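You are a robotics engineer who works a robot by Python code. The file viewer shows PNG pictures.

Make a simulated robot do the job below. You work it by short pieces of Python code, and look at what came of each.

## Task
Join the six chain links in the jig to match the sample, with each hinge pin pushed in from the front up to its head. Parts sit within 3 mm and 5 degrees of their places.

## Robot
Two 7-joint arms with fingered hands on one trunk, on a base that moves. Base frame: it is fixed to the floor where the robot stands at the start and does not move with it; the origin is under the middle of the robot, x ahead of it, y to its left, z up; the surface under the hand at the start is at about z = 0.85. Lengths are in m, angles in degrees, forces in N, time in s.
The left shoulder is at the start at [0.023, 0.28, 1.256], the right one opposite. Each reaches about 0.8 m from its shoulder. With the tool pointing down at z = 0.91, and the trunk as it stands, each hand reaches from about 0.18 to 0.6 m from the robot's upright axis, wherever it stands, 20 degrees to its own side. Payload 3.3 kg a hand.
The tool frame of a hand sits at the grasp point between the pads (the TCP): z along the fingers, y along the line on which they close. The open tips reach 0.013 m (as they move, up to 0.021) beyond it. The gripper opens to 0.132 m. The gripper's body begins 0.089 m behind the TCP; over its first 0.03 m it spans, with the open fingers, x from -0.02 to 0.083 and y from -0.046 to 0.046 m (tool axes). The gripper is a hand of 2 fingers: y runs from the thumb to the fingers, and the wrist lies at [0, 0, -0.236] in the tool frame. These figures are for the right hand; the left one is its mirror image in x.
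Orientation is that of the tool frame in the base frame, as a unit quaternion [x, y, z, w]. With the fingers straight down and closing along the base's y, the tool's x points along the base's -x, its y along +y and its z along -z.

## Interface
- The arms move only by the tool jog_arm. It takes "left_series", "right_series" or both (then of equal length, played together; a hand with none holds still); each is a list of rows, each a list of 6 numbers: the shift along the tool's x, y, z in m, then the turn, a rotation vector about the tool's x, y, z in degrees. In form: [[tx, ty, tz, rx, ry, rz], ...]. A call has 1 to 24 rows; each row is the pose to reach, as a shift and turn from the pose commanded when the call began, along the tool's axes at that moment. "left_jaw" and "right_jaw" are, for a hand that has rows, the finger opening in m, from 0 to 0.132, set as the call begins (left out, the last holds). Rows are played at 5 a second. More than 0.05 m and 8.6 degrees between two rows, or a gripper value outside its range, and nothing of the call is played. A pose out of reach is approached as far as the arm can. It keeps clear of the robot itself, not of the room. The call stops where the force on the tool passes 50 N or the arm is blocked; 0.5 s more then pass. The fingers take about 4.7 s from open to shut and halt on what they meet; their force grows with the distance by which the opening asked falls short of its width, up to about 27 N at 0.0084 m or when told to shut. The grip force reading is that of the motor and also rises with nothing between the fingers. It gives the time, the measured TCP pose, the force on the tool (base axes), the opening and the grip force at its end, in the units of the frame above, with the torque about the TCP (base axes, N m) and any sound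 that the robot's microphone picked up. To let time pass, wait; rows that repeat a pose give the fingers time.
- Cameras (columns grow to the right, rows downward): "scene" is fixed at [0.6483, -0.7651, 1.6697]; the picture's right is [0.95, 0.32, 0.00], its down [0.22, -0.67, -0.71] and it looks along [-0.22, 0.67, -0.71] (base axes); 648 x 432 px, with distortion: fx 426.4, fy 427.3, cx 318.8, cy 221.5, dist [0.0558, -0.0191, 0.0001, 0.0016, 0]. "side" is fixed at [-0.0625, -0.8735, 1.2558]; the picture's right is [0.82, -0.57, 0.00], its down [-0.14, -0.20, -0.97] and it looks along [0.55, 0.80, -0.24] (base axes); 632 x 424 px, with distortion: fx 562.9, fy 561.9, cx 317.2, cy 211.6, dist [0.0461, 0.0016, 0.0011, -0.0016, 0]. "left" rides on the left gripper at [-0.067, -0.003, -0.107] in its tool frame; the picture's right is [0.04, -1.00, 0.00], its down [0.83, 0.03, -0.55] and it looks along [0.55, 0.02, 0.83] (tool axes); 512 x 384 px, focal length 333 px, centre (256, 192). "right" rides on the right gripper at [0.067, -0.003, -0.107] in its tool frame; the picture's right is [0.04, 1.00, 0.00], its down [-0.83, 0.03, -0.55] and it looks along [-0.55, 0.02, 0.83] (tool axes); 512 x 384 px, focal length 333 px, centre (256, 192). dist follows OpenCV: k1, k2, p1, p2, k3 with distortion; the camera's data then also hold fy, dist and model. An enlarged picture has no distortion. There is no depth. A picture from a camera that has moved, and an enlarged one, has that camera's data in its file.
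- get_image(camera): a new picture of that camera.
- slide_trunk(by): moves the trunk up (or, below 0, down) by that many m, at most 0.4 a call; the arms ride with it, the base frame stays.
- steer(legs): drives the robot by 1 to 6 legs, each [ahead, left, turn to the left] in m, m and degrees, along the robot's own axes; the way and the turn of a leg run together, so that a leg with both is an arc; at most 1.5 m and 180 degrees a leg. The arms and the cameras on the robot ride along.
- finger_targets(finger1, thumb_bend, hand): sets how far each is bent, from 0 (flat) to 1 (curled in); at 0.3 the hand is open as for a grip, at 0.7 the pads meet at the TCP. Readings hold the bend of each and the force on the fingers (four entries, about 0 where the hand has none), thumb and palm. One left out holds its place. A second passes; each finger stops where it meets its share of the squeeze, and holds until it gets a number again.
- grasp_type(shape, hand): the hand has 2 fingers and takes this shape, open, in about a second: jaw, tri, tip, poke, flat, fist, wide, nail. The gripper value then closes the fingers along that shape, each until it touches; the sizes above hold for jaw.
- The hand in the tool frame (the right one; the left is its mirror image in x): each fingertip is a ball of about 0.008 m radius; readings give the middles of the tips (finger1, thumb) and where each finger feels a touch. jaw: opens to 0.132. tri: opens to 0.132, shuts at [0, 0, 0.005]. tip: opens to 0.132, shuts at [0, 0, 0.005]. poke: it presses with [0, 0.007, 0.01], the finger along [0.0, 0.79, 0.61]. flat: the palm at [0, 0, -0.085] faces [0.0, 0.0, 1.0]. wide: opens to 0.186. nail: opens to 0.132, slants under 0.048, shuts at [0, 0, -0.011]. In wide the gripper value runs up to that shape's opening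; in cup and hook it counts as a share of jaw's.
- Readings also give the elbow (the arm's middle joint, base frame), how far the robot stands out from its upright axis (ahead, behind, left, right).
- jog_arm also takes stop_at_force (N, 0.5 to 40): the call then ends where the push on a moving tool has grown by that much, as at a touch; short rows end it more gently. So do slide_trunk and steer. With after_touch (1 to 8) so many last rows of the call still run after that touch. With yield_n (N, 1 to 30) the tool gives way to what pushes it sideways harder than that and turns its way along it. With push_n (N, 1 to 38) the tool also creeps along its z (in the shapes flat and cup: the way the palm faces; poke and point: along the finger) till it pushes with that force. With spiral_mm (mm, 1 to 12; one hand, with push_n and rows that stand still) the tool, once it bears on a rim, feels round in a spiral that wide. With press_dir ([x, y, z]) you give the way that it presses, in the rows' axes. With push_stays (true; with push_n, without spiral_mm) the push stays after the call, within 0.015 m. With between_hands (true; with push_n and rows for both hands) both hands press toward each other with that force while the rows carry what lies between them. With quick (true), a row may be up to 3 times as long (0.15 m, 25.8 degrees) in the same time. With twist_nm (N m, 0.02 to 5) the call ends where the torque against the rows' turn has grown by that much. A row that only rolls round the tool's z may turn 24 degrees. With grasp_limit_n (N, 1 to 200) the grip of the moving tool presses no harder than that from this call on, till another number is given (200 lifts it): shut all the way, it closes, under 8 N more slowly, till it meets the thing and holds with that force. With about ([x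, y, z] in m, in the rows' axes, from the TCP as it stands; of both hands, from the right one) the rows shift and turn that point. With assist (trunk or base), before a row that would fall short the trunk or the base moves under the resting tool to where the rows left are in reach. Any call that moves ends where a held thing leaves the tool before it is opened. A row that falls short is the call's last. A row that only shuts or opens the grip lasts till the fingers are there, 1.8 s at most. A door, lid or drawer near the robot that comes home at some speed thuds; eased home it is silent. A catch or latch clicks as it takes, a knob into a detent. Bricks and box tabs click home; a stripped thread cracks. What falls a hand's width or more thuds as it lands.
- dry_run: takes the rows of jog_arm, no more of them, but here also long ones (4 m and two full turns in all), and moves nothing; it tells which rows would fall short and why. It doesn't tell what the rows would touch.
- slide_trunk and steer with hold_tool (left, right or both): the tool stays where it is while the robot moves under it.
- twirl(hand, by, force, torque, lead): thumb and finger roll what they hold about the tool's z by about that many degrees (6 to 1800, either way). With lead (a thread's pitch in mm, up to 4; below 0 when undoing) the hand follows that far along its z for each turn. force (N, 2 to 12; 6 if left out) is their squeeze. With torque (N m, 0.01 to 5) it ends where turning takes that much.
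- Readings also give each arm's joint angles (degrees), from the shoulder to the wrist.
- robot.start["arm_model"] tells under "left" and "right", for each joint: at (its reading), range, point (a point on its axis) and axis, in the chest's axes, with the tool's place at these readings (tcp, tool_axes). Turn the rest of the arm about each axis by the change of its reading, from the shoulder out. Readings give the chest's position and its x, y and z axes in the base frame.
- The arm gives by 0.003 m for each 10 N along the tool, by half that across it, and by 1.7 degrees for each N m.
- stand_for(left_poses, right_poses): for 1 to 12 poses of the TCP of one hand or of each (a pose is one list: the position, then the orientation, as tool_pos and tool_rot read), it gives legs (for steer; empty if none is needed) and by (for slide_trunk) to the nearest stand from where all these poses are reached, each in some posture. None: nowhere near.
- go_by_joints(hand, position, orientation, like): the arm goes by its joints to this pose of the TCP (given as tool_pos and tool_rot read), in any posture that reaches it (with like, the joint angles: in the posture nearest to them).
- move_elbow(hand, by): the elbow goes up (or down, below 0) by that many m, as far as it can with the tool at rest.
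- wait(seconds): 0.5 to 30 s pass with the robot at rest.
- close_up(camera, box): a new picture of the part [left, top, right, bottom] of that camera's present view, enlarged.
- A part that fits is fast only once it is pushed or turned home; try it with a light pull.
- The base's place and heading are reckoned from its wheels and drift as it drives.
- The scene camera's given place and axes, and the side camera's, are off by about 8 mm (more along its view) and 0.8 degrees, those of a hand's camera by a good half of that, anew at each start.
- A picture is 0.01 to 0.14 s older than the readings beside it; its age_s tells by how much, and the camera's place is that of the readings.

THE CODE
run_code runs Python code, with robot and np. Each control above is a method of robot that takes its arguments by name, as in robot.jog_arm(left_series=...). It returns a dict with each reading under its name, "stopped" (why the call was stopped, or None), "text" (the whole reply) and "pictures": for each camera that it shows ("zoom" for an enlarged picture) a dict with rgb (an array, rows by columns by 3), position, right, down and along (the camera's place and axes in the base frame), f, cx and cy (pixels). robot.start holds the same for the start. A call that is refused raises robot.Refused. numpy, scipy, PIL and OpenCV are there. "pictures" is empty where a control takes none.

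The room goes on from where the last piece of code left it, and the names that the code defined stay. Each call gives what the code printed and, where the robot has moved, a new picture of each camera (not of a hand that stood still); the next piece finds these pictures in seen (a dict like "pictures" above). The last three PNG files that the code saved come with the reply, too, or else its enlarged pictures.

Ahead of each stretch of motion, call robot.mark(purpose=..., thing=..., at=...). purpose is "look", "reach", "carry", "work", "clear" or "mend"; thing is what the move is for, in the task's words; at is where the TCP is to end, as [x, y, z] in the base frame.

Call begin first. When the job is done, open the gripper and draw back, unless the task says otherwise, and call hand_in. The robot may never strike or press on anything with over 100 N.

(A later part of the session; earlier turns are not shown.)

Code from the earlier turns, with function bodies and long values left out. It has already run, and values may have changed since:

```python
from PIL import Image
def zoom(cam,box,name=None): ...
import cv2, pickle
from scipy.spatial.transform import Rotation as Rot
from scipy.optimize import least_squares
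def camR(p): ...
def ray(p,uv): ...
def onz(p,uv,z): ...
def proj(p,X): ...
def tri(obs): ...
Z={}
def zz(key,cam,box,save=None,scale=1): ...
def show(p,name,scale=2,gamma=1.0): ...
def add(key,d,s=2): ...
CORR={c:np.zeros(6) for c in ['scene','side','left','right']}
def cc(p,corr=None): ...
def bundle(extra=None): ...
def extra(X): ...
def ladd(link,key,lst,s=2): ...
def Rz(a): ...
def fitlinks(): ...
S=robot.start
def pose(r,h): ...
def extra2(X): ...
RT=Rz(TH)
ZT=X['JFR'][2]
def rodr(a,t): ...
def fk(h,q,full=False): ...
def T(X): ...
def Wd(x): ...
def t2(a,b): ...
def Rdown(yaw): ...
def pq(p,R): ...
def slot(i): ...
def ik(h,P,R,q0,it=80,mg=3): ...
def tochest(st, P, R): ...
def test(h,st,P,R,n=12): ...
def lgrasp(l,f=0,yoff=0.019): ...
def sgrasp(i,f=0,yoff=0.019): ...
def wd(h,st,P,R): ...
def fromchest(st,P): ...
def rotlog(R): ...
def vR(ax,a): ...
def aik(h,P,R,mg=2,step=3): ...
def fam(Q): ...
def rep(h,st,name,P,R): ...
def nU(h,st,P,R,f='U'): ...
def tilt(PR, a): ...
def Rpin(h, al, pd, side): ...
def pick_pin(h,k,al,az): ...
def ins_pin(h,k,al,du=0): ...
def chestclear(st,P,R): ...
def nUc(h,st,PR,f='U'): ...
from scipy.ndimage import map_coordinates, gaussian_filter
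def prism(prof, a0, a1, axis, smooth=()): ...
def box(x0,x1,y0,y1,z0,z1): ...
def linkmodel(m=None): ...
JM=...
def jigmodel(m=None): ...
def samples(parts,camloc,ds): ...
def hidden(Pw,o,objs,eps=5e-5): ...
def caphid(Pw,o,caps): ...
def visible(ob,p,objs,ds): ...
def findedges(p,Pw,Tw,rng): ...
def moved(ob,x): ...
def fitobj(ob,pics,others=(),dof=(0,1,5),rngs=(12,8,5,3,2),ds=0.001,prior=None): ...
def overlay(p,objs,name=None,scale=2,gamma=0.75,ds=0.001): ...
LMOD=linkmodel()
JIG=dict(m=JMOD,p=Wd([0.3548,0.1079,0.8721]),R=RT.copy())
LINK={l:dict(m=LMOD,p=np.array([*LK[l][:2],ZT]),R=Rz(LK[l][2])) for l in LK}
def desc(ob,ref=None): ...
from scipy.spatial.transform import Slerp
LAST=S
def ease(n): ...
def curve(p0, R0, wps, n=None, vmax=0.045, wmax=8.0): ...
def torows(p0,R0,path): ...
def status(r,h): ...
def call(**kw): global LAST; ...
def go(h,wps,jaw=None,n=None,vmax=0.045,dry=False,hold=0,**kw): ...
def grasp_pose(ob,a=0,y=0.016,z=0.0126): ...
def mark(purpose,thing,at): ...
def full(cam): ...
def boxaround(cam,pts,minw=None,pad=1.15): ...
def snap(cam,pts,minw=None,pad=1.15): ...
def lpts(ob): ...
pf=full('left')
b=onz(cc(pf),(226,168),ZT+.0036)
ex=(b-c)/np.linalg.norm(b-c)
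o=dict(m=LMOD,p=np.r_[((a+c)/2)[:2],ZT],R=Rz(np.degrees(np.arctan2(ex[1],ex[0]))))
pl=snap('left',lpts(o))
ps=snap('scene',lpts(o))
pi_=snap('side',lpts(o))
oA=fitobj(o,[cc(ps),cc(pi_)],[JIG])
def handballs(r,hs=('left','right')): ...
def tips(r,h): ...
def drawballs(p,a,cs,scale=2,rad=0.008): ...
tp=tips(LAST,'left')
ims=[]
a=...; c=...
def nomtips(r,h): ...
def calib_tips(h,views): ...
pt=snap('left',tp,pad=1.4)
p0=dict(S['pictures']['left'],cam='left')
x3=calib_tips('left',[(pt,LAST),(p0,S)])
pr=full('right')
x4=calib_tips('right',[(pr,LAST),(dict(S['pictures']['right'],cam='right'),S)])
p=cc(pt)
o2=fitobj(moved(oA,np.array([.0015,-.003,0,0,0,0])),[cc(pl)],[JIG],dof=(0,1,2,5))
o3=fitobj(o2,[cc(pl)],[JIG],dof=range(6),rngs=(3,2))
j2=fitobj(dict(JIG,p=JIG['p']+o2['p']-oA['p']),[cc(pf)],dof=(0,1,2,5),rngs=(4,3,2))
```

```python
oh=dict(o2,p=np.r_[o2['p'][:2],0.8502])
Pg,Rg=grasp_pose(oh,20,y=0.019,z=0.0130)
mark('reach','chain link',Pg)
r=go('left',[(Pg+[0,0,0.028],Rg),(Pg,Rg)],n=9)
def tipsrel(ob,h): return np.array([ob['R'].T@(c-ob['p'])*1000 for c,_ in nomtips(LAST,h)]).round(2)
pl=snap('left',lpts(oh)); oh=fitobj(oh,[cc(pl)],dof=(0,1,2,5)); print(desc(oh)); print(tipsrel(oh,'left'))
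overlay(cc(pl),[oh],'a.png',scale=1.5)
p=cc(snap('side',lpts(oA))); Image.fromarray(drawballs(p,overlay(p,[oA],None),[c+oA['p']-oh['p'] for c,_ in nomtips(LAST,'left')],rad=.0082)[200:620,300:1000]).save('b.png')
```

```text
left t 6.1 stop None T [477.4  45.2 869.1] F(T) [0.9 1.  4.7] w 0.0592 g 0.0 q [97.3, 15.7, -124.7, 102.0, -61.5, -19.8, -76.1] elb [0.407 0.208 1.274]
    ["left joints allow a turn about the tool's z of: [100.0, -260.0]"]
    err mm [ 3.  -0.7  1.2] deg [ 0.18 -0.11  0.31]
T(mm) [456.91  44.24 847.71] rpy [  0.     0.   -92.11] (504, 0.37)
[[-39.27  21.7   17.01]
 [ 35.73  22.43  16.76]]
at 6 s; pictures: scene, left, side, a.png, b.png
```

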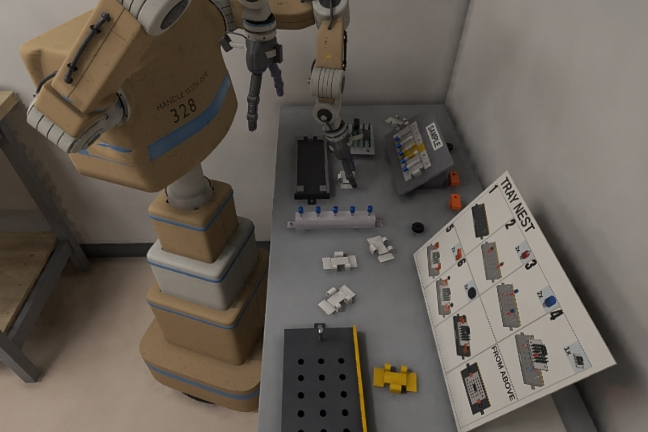

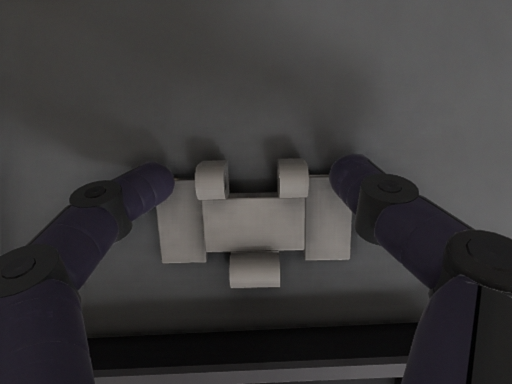

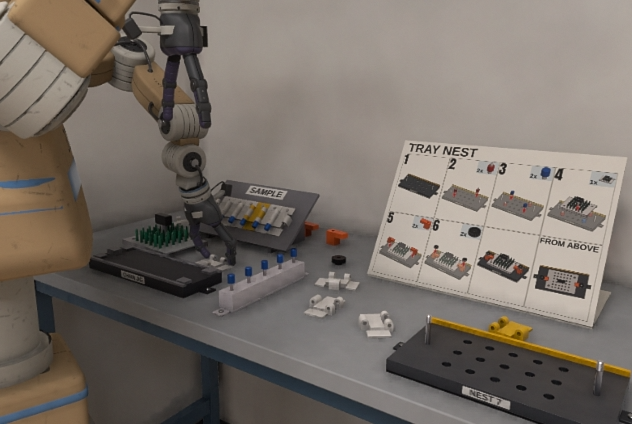

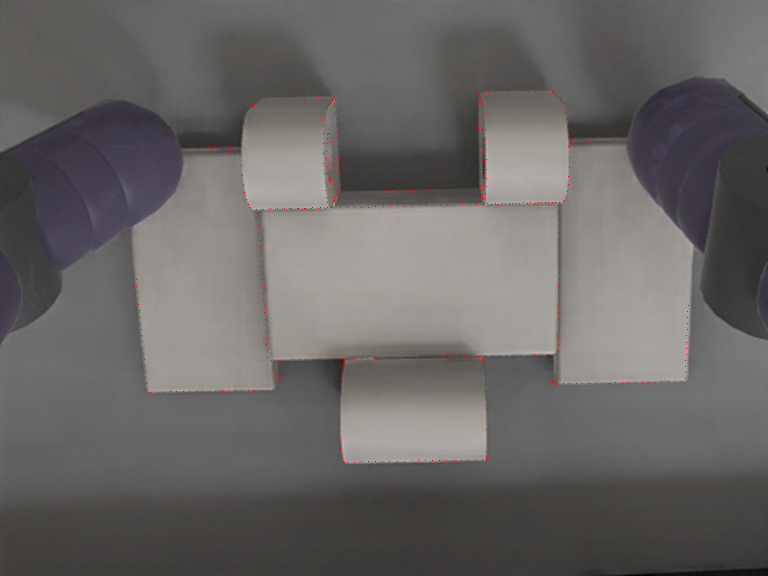

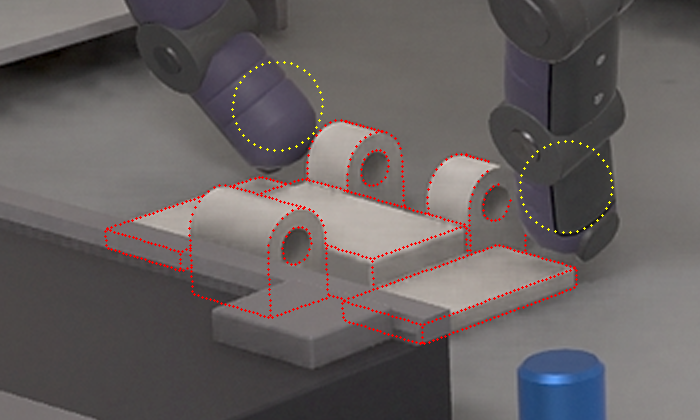

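```python
print([l for l in LAST['text'].split('\n') if l.startswith(('left','chest'))])
def ballfit(p,c0,dr,rad=0.0082,span=55,mask=None):
    # returns the picture point of the ball's middle
    a=p['rgb'].astype(float); q=dict(p); q['g']=np.dstack([gaussian_filter((a[...,2]-a[...,1])/(a.sum(2)+30)*900,1.0)]*2+[gaussian_filter(np.sqrt(a.mean(2))*8,0.8)])
    d=c0-p['position']; d/=np.linalg.norm(d); e1=dr-(dr@d)*d; e1/=np.linalg.norm(e1); e2=np.cross(d,e1)
    an=np.radians(np.linspace(-span,span,40))[:,None]; x=np.zeros(2); px=p['f']/np.linalg.norm(c0-p['position'])
    arc=lambda y:c0+y[0]*e1+y[1]*e2+rad*(np.cos(an)*e1+np.sin(an)*e2)
    for k in(.003,.002,.001,.0007,.0005):
        e,n,w=findedges(q,arc(x),-np.sin(an)*e1+np.cos(an)*e2,max(2,k*px))
        x=least_squares(lambda y:w*((proj(p,arc(y))-e)*n).sum(1),x,loss='soft_l1',x_scale=1e-3).x
    return proj(p,c0+x[0]*e1+x[1]*e2)[0]
tp=[c for c,_ in nomtips(LAST,'left')]
off=Wd([.0027,.002,-.001])
ims=[]
for cam in('side','scene'):
    p=cc(snap(cam,tp,minw=70)); a=drawballs(p,overlay(p,[oA],None),[c+off for c in tp],rad=.0082); Image.fromarray(a).save(cam+'.png'); Z['t'+cam]=p
print([oA['R'].T@(c+off-oA['p']) for c in tp])
```

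```text
['left_tool_pos: [0.4321, 0.2079, 0.8691]', 'left_tool_rot: [-0.16, 0.972, 0.03, 0.172]', 'left_force: [0.5, 1.2, 4.7]', 'left_torque: [0.12, 0.06, -0.02]', 'left_grip_width: 0.0592', 'left_gripper_force: 0.0', 'left_shape: jaw', 'left_bend: [0.52, 0.52]', 'left_finger forces: [3.6, 0.1, 0.1, 0.0, 0.0, 0.1]', 'left_fingertips: [[-0.0007, 0.0371, 0.0056], [-0.0003, -0.0379, 0.0046]]', 'left_touch: [[0.0049, 0.0378, 0.0137], -]', 'left_joint angles: [97.3, 15.7, -124.7, 102.0, -61.5, -19.8, -76.1]', 'left_elbow: [0.3095, 0.3361, 1.2743]', "left joints allow a turn about the tool's z of: [100.0, -260.0]", 'chest position: [0.0077, 0.0006, 1.2553]', 'chest axes: [[0.9999, 0.0, -0.0159], [0.0, 1.0, -0.0007], [0.0159, 0.0007, 0.9999]]']
[array([-0.0379,  0.0217,  0.0133]), array([0.0371, 0.0223, 0.0131])]
at 6 s; pictures: side.png, scene.png
```

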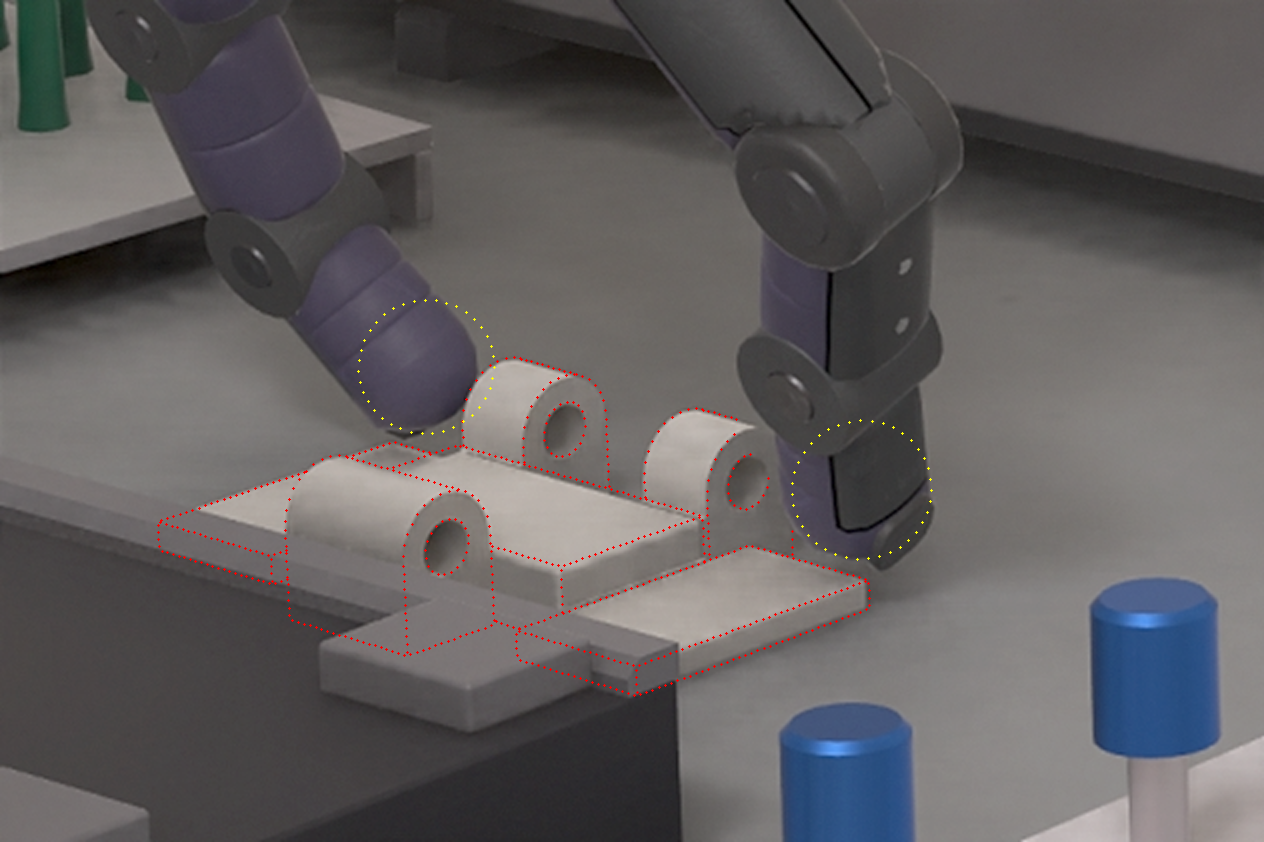

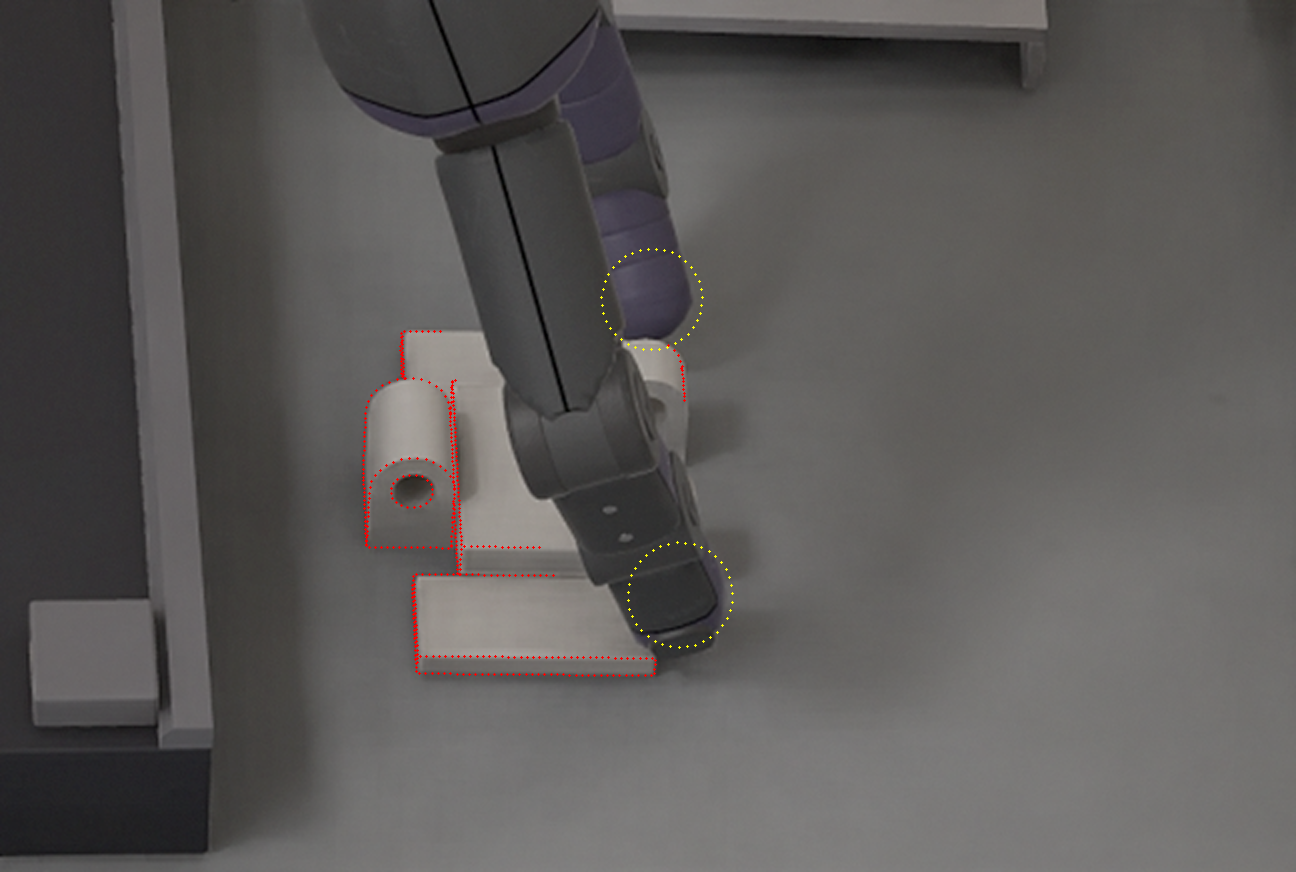

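```python
CORR['left'][2]-=0.0032
def rel(h,steps,jaw=None,quiet=False,**kw):
    # steps: rows of [du,dv,dz (mm), ru,rv,rz (deg)] in the table frame, from the pose commanded now
    p0,R0=pose(LAST,h); rows=[]
    for s_ in steps:
        s_=np.r_[s_,np.zeros(6-len(s_))]; rows.append(list(map(float,np.r_[R0.T@Wd(s_[:3])/1000,R0.T@Wd(s_[3:])])))
    a={h+'_series':rows}
    if jaw is not None: a[h+'_jaw']=jaw
    r=call(**a,**kw); status(r,h); print('    moved',(T(pose(r,h)[0]-p0)*1000).round(1),'ff',r[h+'_finger forces'],r.get(h+'_touch'),'tq',T(r[h+'_torque']).round(2))
    return r
r=rel('left',[[-1.5,-1,1.5],[-2,-1.5,2]]+[[-2,-1.5,2]]*5,jaw=0.036,grasp_limit_n=18)
pl=snap('left',lpts(oh)); oh=fitobj(dict(oh,p=oh['p']+[0,0,.003]),[cc(pl)],dof=range(6)); print(desc(oh)); print(tipsrel(oh,'left'))
overlay(cc(pl),[oh],'a.png',scale=1.5)
ps=[cc(snap(c,lpts(oA),minw=70)) for c in('side','scene')]; o=fitobj(oA,ps,[JIG],dof=range(6)); print(desc(o),desc(oA)); overlay(ps[0],[],'b.png',scale=1.3)
```

```text
left t 8.0 stop None T [476.   44.2 869.4] F(T) [0.2 0.2 1.5] w 0.0393 g 5.0 q [97.5, 15.6, -124.6, 102.4, -61.6, -19.8, -75.7] elb [0.407 0.207 1.276]
    ["left joints allow a turn about the tool's z of: [100.0, -250.0]"]
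    moved [-1.3 -1.   0.3] ff [5.5, 0.0, 0.1, 0.0, 5.1, 0.0] [[-0.0001, 0.0202, 0.0051], [0.0, -0.0218, 0.0046]] tq [ 0.03  0.03 -0.02]
T(mm) [457.56  44.59 851.77] rpy [ -0.06  -0.03 -92.47] (452, 0.42)
[[-27.41  19.68  13.2 ]
 [ 26.48  20.53  13.07]]
T(mm) [459.94  47.29 849.84] rpy [  0.18   0.31 -92.56] (745, 0.48) T(mm) [459.73  47.55 850.4 ] rpy [  0.     0.   -91.95] (657, 0.53)
at 8 s; pictures: scene, left, side, a.png, b.png
```

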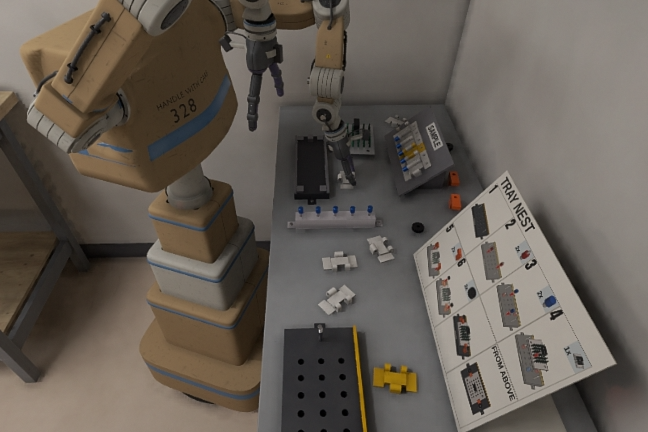

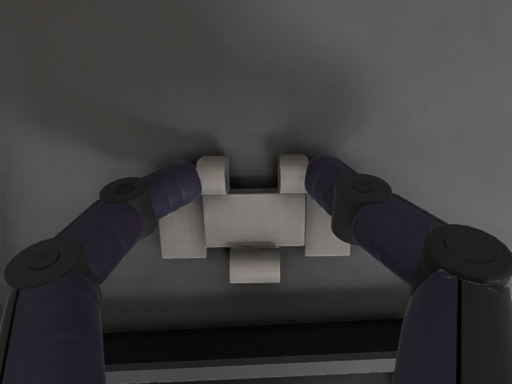

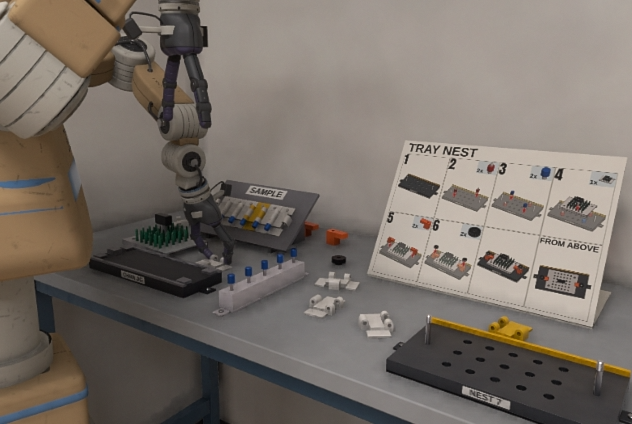

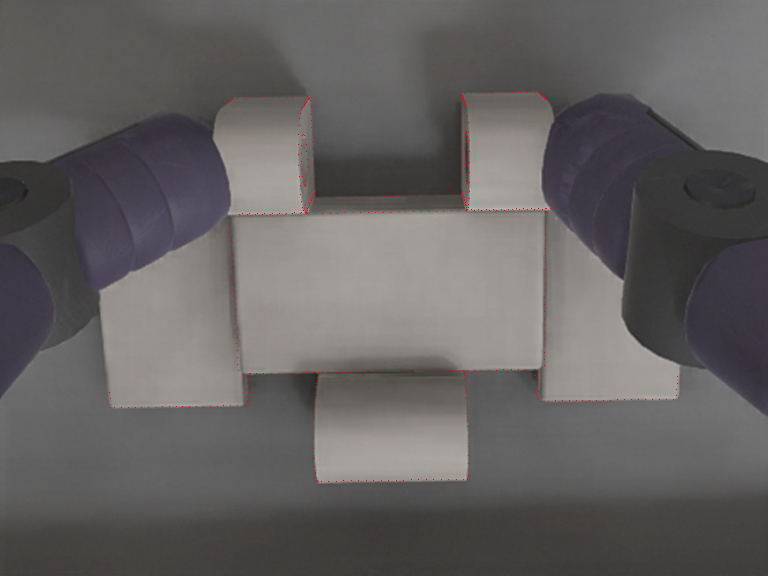

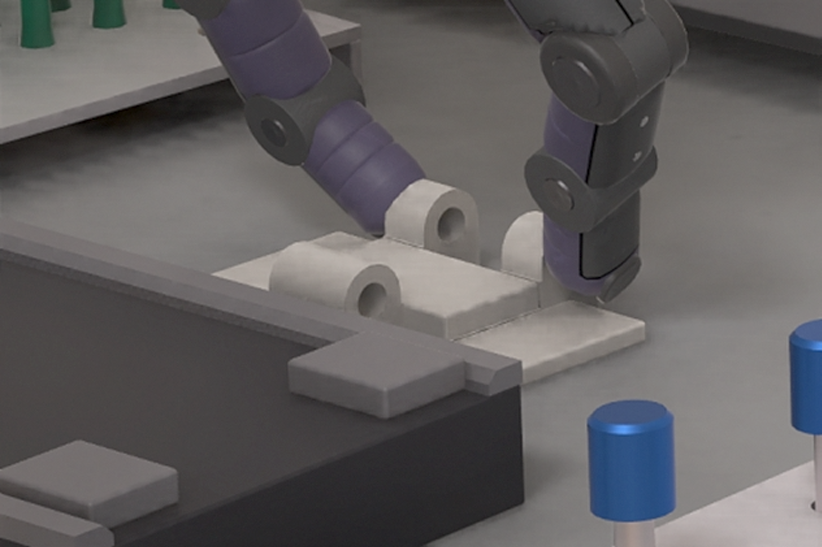

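```python
def inhand(ob,h):
    p,R=pose(LAST,h); return R.T@(ob['p']-p),R.T@ob['R']
def held(H,h,m=None):
    p,R=pose(LAST,h); return dict(m=m or LMOD,p=p+R@H[0],R=R@H[1])
def toolfor(H,p,R): Rt=R@H[1].T; return p-Rt@H[0],Rt
def slotp(i,J,dy=0,dz=0,dx=0): return J['p']+J['R']@[dx,JM['bi']-0.0381*(i-.5)+dy,dz]
H=inhand(oh,'left')
Jh=dict(JIG,p=JIG['p']+Wd([-.0024,-.002,.001]))
Pt,Rt=toolfor(H,slotp(1,Jh,-0.013,0.008),RT)
p0,R0=pose(LAST,'left')
w=[(p0+[0,0,0.05],R0),(Pt+[0,0,0.02],Rt),(Pt,Rt)]
go('left',w,dry=True)
mark('carry','chain link',Pt-[0,0,.008])
r=rel('left',[[0,0,0],[0,0,0]],jaw=0.030)
r=go('left',w)
def jpts(J,y0,y1): return np.array([[x,y,0] for x in(-.052,.052) for y in(y0,y1)])@J['R'].T+J['p']
pl=snap('left',jpts(Jh,0.055,0.143),pad=1.05)
oh=fitobj(held(H,'left'),[cc(pl)],dof=range(6)); print(desc(oh)); print(tipsrel(oh,'left'))
Jh=fitobj(Jh,[cc(pl)],[oh],dof=(0,1,2,5)); print(desc(Jh)); print(desc(oh,Jh))
overlay(cc(pl),[oh,Jh],'a.png',scale=2,gamma=.6)
```

```text
18 every row is in reach
left fingertips at the last pose, as now bent (base frame): [[0.233, 0.308, 0.893], [0.283, 0.327, 0.894]]
left t 8.5 stop None T [476.   44.1 869.4] F(T) [-0.5  0.5  1. ] w 0.0393 g 8.4 q [97.4, 15.6, -124.6, 102.4, -61.6, -19.8, -75.7] elb [0.408 0.206 1.273]
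    ["left joints allow a turn about the tool's z of: [100.0, -250.0]"]
    moved [-0.  -0.1  0. ] ff [6.6, 0.0, 0.0, 0.0, 6.5, 0.0] [[0.0, 0.0209, 0.0043], [-0.0004, -0.0231, 0.004]] tq [-0.04 -0.02 -0.01]
left t 12.6 stop None T [351.1 206.8 900.9] F(T) [ 0.  -1.4  3.4] w 0.0388 g 12.7 q [105.8, 24.2, -130.4, 127.1, -72.1, 0.8, 27.6] elb [0.405 0.256 1.31 ]
    ["left joints allow a turn about the tool's z of: [200.0, -140.0]"]
    err mm [-0.9 -0.2  2.1] deg [-0.13 -0.29  0.05]
T(mm) [352.48 191.21 879.85] rpy [11.36  0.37  0.64] (371, 0.3)
[[-28.19  19.98  12.59]
 [ 25.5   20.37  13.01]]
T(mm) [354.16 103.75 875.31] rpy [ 0.    0.   -0.06] (587, 0.49)
rel(mm) [-1.76 87.46  4.54] rpy [11.36  0.37  0.69] (371, 0.3)
at 13 s; pictures: scene, left, side, a.png
```

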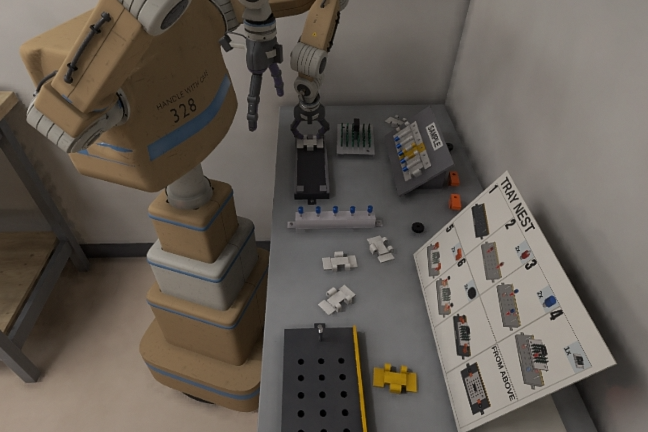

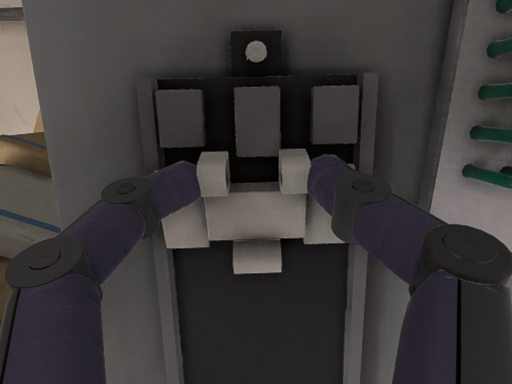

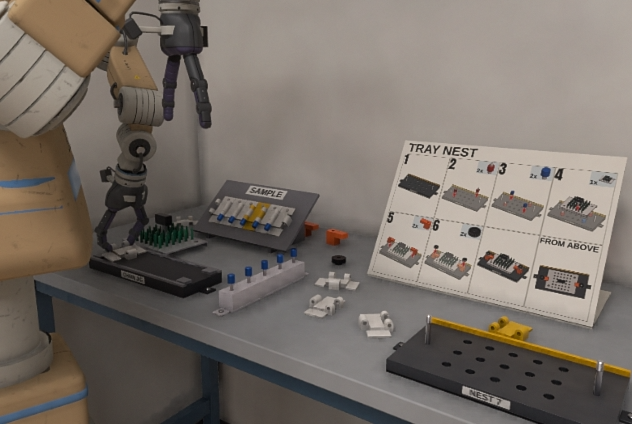

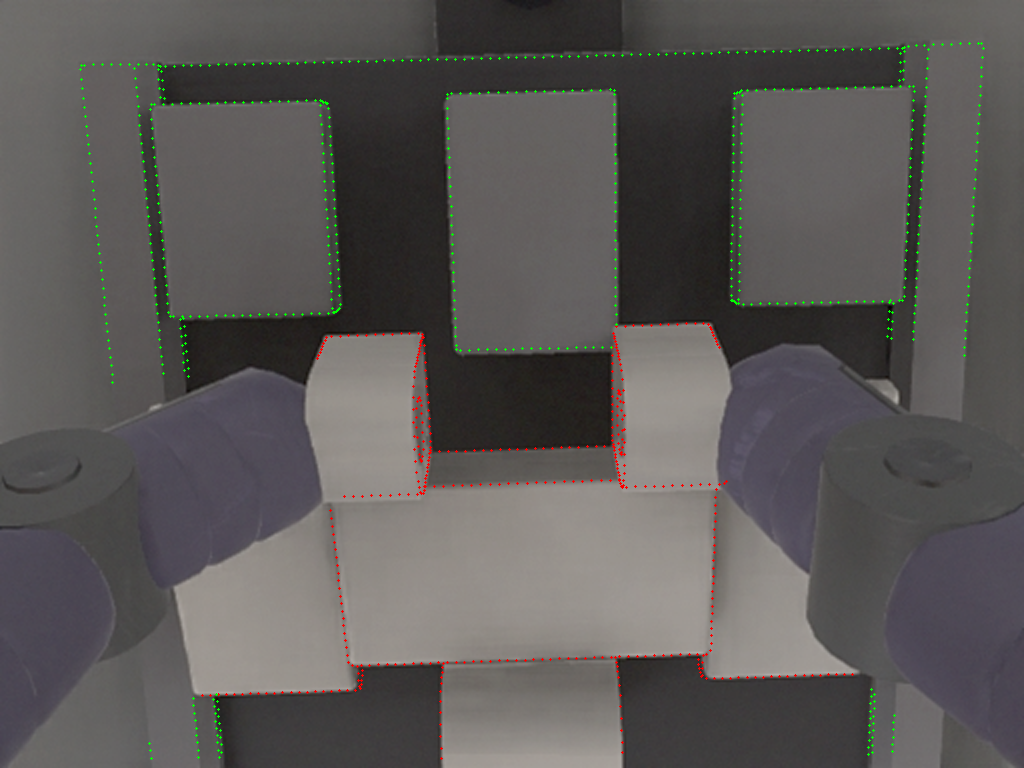

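```python
print([l for l in LAST['text'].split('\n') if l.startswith(('left'))])
ow=dict(oh,p=oh['p']+JIG['p']-Jh['p'])
ps=[cc(snap(c,lpts(ow),minw=70)) for c in('side','scene')]; o=fitobj(ow,ps,[JIG],dof=range(6)); print(desc(o,JIG)); overlay(ps[0],[],'b.png',scale=1.6); overlay(ps[1],[],'a.png',scale=1.6)
```

```text
['left_tool_pos: [0.2576, 0.3157, 0.9009]', 'left_tool_rot: [0.813, -0.556, -0.141, -0.098]', 'left_force: [0.5, -1.3, 3.4]', 'left_torque: [0.05, -0.01, -0.01]', 'left_grip_width: 0.0388', 'left_gripper_force: 12.7', 'left_shape: jaw', 'left_bend: [0.6, 0.58]', 'left_finger forces: [9.4, 0.0, 0.0, 0.1, 10.5, 0.1]', 'left_fingertips: [[0.0, 0.0246, 0.0034], [0.0001, -0.0291, 0.0047]]', 'left_touch: [[0.0008, 0.0197, 0.0049], [0.0006, -0.0244, 0.0053]]', 'left_joint angles: [105.8, 24.2, -130.4, 127.1, -72.1, 0.8, 27.6]', 'left_elbow: [0.2912, 0.381, 1.3099]', "left joints allow a turn about the tool's z of: [200.0, -140.0]"]
rel(mm) [-1.83 88.29  6.77] rpy [12.71  0.32  0.49] (1182, 0.5)
at 13 s; pictures: b.png, a.png
```

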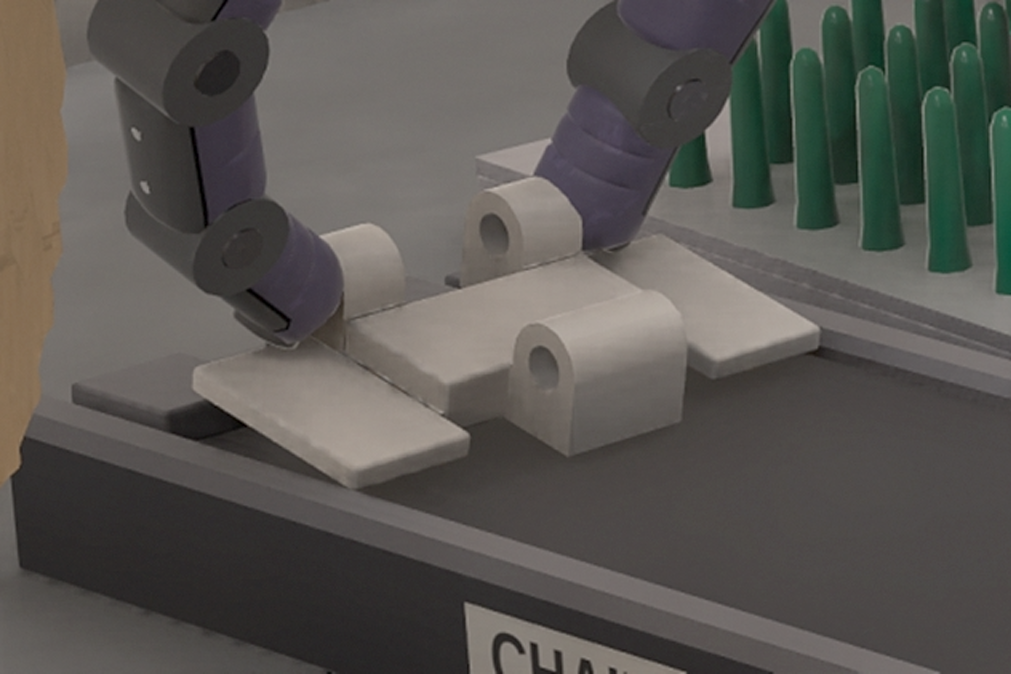

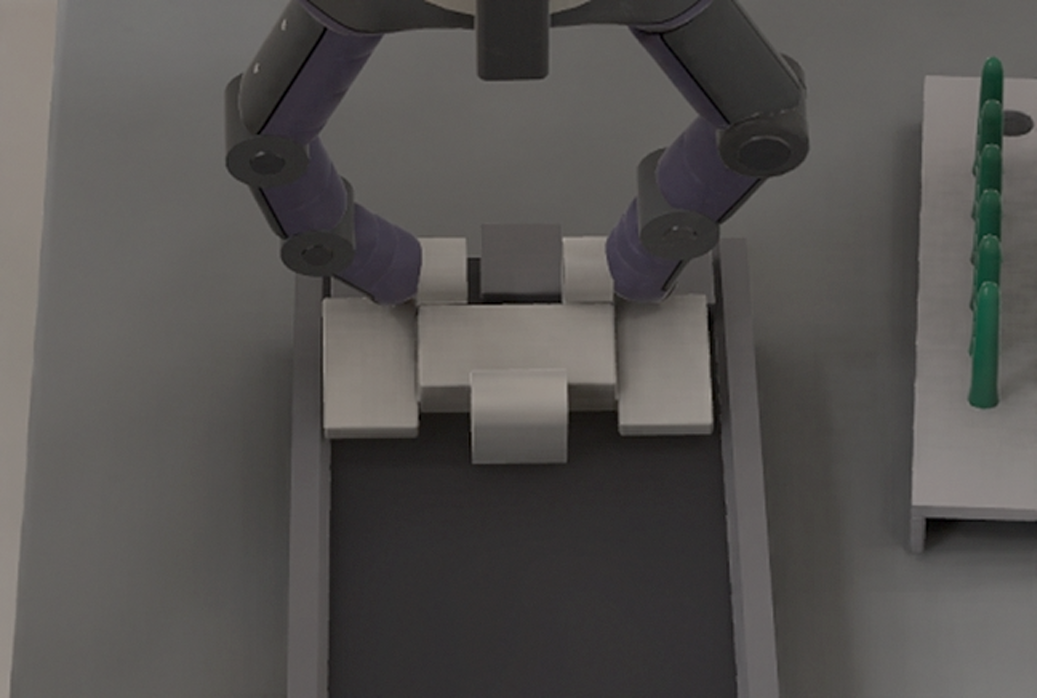

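```python
def shift_for(h,ob,p,R):
    # tool target that takes ob (as measured) to pose p,R
    p0,R0=pose(LAST,h); dR=R@ob['R'].T; return p+dR@(p0-ob['p']),dR@R0
Pt,Rt=shift_for('left',o,slotp(1,JIG,-0.009,0.0003),RT)
p0,R0=pose(LAST,'left')
r=go('left',[(p0+Wd([.0018,0,-.001]),Slerp([0,1],Rot.from_matrix([R0,Rt]))(0.4).as_matrix()),(Pt,Rt)],n=6,stop_at_force=6)
def fixedfit(ob,others,cams=('side','scene'),dof=range(6),save=False,**kw):
    ps=[cc(snap(c,lpts(ob),minw=70)) for c in cams]; o=fitobj(ob,ps,others,dof=dof,**kw)
    if save: Image.fromarray(np.hstack([overlay(p,[o] if save==2 else [],None,scale=1)[:420] for p in ps])).save('f.png')
    return o
o=fixedfit(dict(o,p=slotp(1,JIG,-0.009,0.0008),R=RT),[JIG],save=1); print(desc(o,JIG))
print([l for l in LAST['text'].split('\n') if l.startswith(('left_f','left_tor','left_tou'))])
pl=snap('left',jpts(Jh,0.055,0.143),pad=1.05)
oh=fitobj(dict(o,p=o['p']+Jh['p']-JIG['p']),[cc(pl)],dof=range(6)); print(desc(oh)); print(tipsrel(oh,'left'))
Jh=fitobj(Jh,[cc(pl)],[oh],dof=(0,1,2,5)); print(desc(Jh)); print(desc(oh,Jh))
```

```text
left t 14.1 stop None T [354.7 211.1 890.7] F(T) [ 1.1 -1.3  1. ] w 0.0392 g 7.5 q [105.6, 40.9, -129.7, 132.8, -66.9, -9.3, 17.0] elb [0.395 0.337 1.298]
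    ["left joints allow a turn about the tool's z of: [190.0, -150.0]"]
    err mm [ 1.8  1.3 -0.8] deg [-0.16  0.25 -0.11]
rel(mm) [-0.49 86.91 -0.05] rpy [ 0.01 -0.12  0.45] (1041, 0.48)
['left_force: [1.5, -0.8, 1.0]', 'left_torque: [-0.04, -0.06, 0.04]', 'left_finger forces: [7.9, 0.1, 0.0, 0.0, 8.9, 0.1]', 'left_fingertips: [[0.0, 0.0246, 0.0034], [0.0, -0.0273, 0.0038]]', 'left_touch: [[0.0003, 0.0209, 0.0037], [0.0008, -0.0232, 0.0054]]']
T(mm) [353.28 191.31 873.47] rpy [-1.43  0.    0.47] (398, 0.35)
[[-24.37  20.1   12.92]
 [ 27.52  20.07  13.02]]
T(mm) [353.96 105.87 875.28] rpy [0.   0.   0.14] (803, 0.64)
rel(mm) [-0.47 85.44 -1.81] rpy [-1.43  0.    0.33] (398, 0.35)
at 14 s; pictures: scene, left, side, f.png
```

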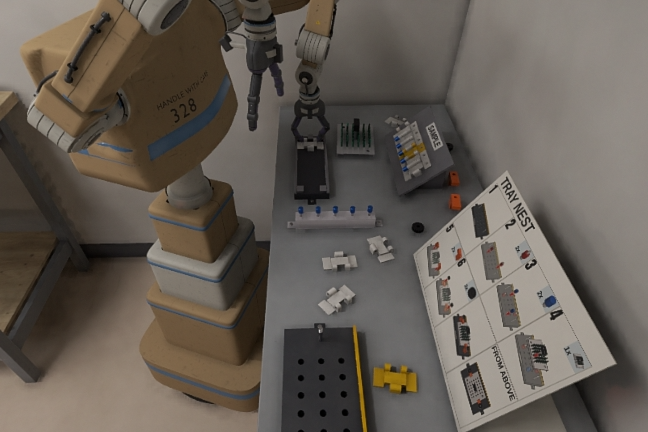

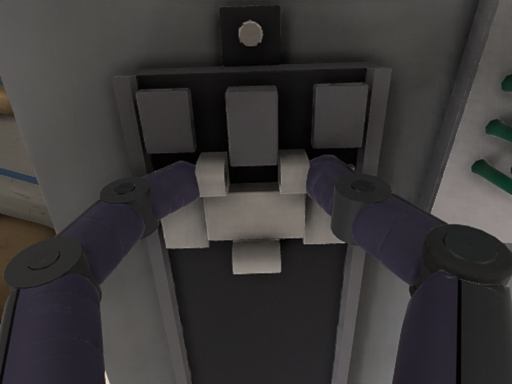

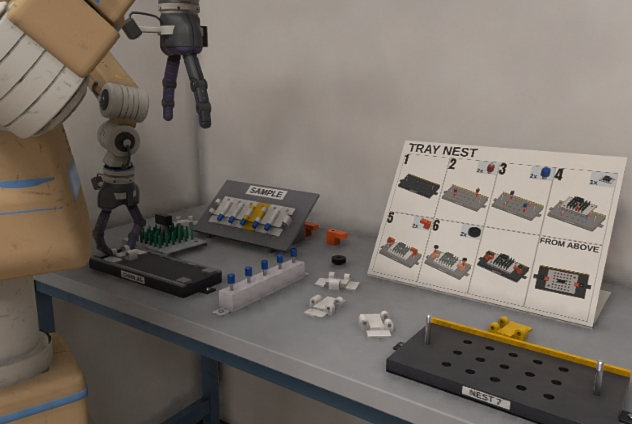

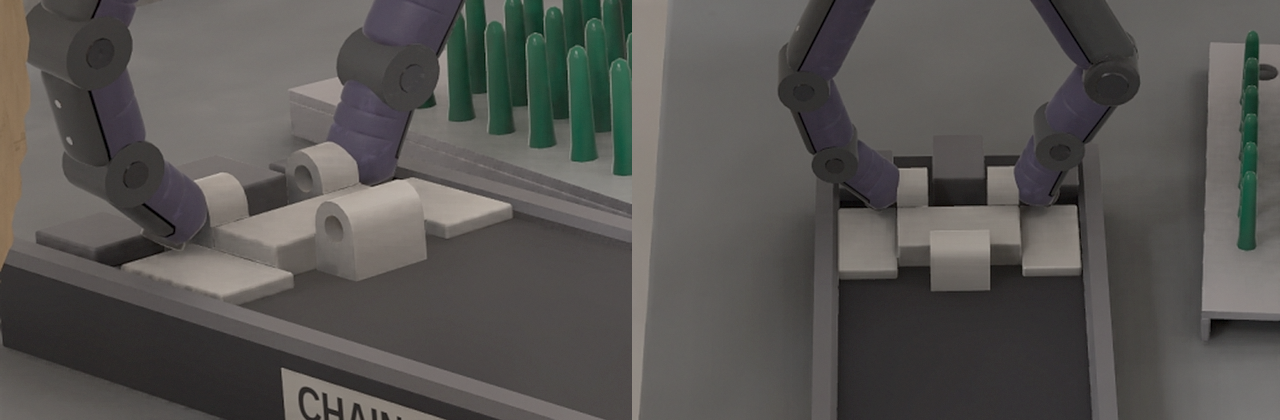

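```python
PL={1:o}
OFF=Wd([.0015,.003,-.0012])   # world minus readings
p=snap('scene',lpts(LINK['E'])); p2=snap('side',lpts(LINK['E'])); LINK['E']=fitobj(LINK['E'],[cc(p)],rngs=(4,3,2)); print(desc(LINK['E']))
p0,R0=pose(LAST,'left')
for a in (15,20,25):
    Pg,Rg=grasp_pose(dict(LINK['E'],p=LINK['E']['p']-OFF),a,y=0.0185,z=0.0144)
    w=[(p0+[0,0,0.03],R0),(Wd([0.44,0.26,0.985]),None),(Pg+Wd([-.04,-.01,0.09]),Rg),(Pg+[0,0,0.022],Rg),(Pg,Rg)]
    print(a); go('left',w,dry=True)
```

```text
T(mm) [660.87 353.11 850.4 ] rpy [  0.    0.  -40.8] (490, 0.31)
15
15 every row is in reach
left fingertips at the last pose, as now bent (base frame): [[0.479, 0.581, 0.866], [0.529, 0.562, 0.867]]
20
14 every row is in reach
left fingertips at the last pose, as now bent (base frame): [[0.479, 0.581, 0.866], [0.529, 0.562, 0.867]]
25
14 every row is in reach
left fingertips at the last pose, as now bent (base frame): [[0.479, 0.581, 0.866], [0.528, 0.562, 0.867]]
at 14 s; pictures: scene, side, 094_zoom.png, 095_zoom.png
```

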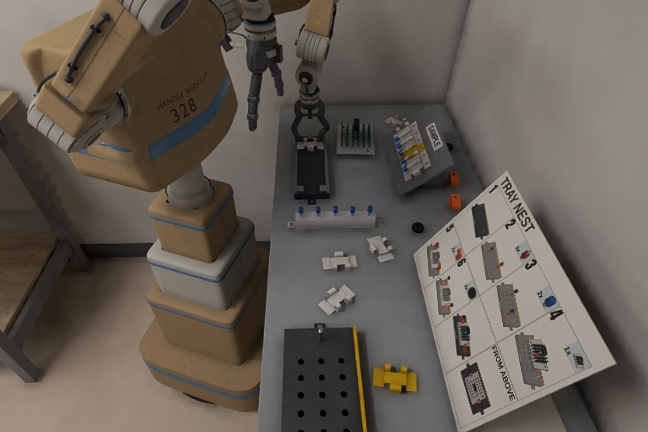

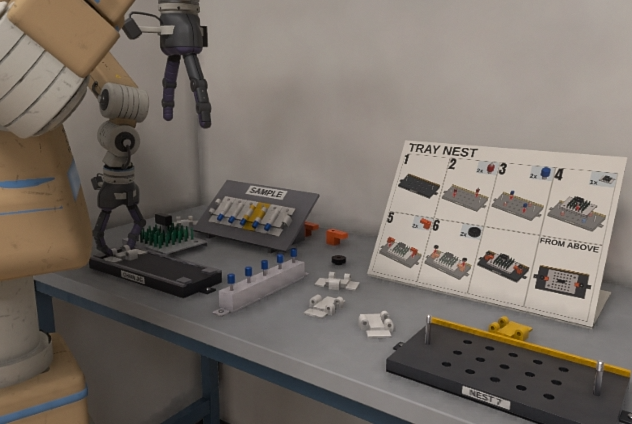

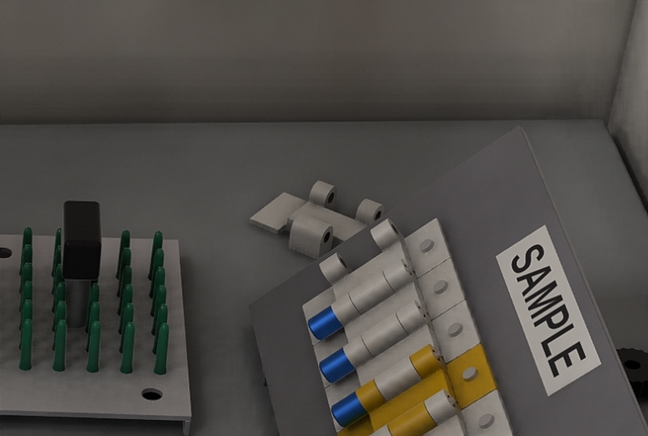

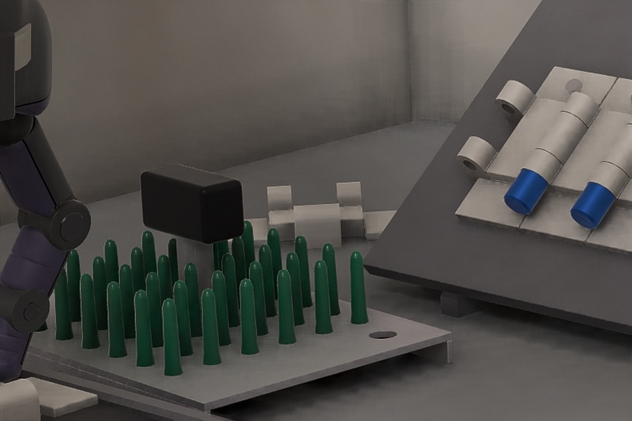

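```python
mark('clear','chain link',p0+[0,0,0.03])
r=rel('left',[[0,0,0],[0,0,0.3],[0,0,0.6]],jaw=0.056)
p0,R0=pose(LAST,'left')
Pg,Rg=grasp_pose(dict(LINK['E'],p=LINK['E']['p']-OFF),23,y=0.0185,z=0.0144)
assert LAST['left_grip_width']>0.045
mark('reach','chain link',Pg)
w=[(p0+[0,0,0.04],R0),(Wd([0.44,0.26,0.985]),None),(Pg+Wd([-.04,-.01,0.09]),Rg),(Pg+[0,0,0.02],Rg)]
r=go('left',w,n=15)
def handfit(ob,h,others=(),dof=(0,1,2,5),save=None,**kw):
    pl=cc(snap(h,lpts(ob),pad=1.25)); kw.setdefault('rngs',(25,16,10,6,4,3,2)); o=fitobj(ob,[pl],others,dof=dof,**kw)
    if save: overlay(pl,[o],save,scale=1.5)
    return o
oh=handfit(dict(LINK['E'],p=LINK['E']['p']-OFF),'left',save='a.png'); print(desc(oh)); print(tipsrel(oh,'left'))
PL[1]=fixedfit(PL[1],[JIG]); print(desc(PL[1],JIG))
```

```text
left t 15.8 stop None T [352.4 210.5 891.1] F(T) [0.7 0.1 3.6] w 0.059 g 0.0 q [105.7, 40.9, -129.7, 132.6, -66.9, -8.8, 16.8] elb [0.396 0.34  1.3  ]
    ["left joints allow a turn about the tool's z of: [190.0, -150.0]"]
    moved [-2.3 -0.7  0.4] ff [3.8, 0.0, 0.0, 0.1, 0.0, 0.0] [[0.0054, 0.0395, 0.0137], None] tq [-0.08  0.16  0.05]
left t 19.5 stop None T [672.6 360.9 890.6] F(T) [ 0.9  0.5 -0.7] w 0.0571 g 0.0 q [89.9, 37.0, -121.1, 42.6, -62.6, -0.7, -99.4] elb [0.404 0.317 1.24 ]
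    ["left joints allow a turn about the tool's z of: [80.0, -360.0]"]
    err mm [ 2.4 -1.7 -0. ] deg [-0.05 -0.04 -0.03]
T(mm) [658.   348.97 851.58] rpy [  0.    0.  -40.6] (560, 0.56)
[[-33.06  20.61  34.56]
 [ 39.74  20.31  34.64]]
rel(mm) [-0.45 87.12 -0.02] rpy [ 0.03 -0.09  0.43] (1310, 0.43)
at 19 s; pictures: scene, left, side, a.png
```

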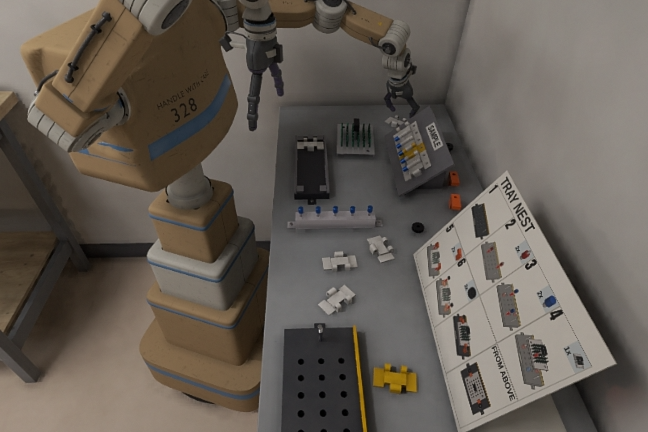

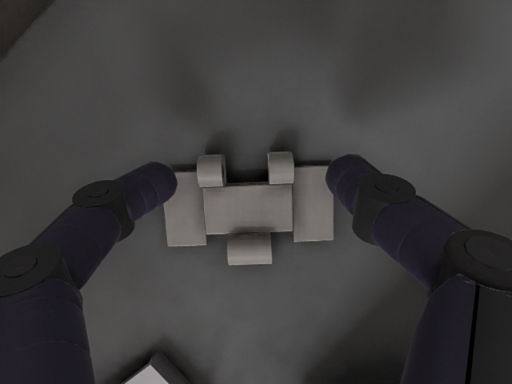

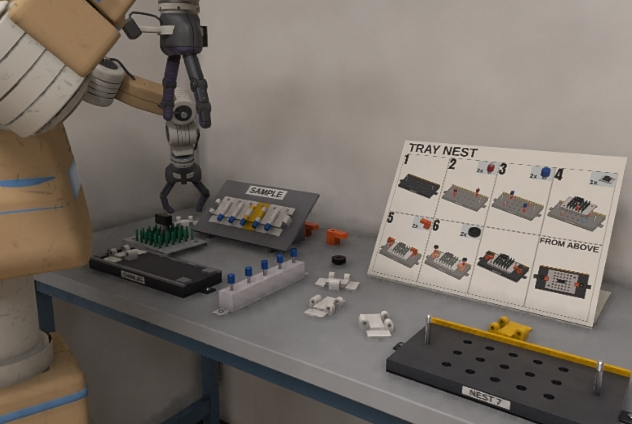

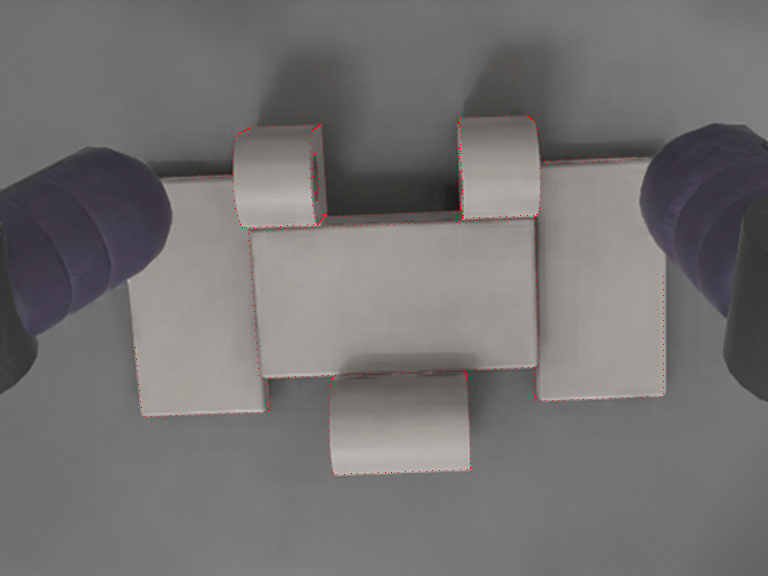

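```python
def descend(h,oh,y=18.5,z=14.4,n=4):
    t=tipsrel(oh,h); c=t.mean(0); d=T(oh['R']@(np.array([0,y,z])-c)); e=t[1]-t[0]; yaw=-np.degrees(np.arctan(e[1]/e[0]))
    s_=ease(n); return rel(h,[[d[0]*min(1,1.6*k),d[1]*min(1,1.6*k),d[2]*k,0,0,yaw*k] for k in s_])
r=descend('left',oh)
oh=handfit(oh,'left',save='a.png'); print(desc(oh)); t=tipsrel(oh,'left'); print(t)
c=t.mean(0)
if abs(c[0])<1.5 and abs(c[1]-18.5)<1.5 and abs(c[2]-14.4)<0.8:
    d=T(oh['R']@(np.array([0,18.5,14.4])-c))
    r=rel('left',[d]*6,jaw=0.030)
    oh=handfit(oh,'left',dof=range(6),rngs=(8,5,3,2),save='a.png'); print(desc(oh)); print(tipsrel(oh,'left'))
```

```text
left t 21.4 stop None T [665.2 362.9 872.9] F(T) [0.5 0.8 0.5] w 0.0571 g 0.0 q [87.7, 38.1, -120.5, 44.9, -60.6, -2.5, -97.9] elb [0.402 0.32  1.228]
    ["left joints allow a turn about the tool's z of: [90.0, -360.0]"]
    moved [ -7.4   2.  -17.7] ff [0.1, 0.0, 0.0, 0.0, 0.0, 0.0] None tq [ 0.01 -0.   -0.03]
T(mm) [658.79 348.77 851.36] rpy [  0.     0.   -40.57] (532, 0.47)
[[-40.67  16.99  17.05]
 [ 32.13  16.63  17.21]]
at 21 s; pictures: scene, left, side, a.png
```

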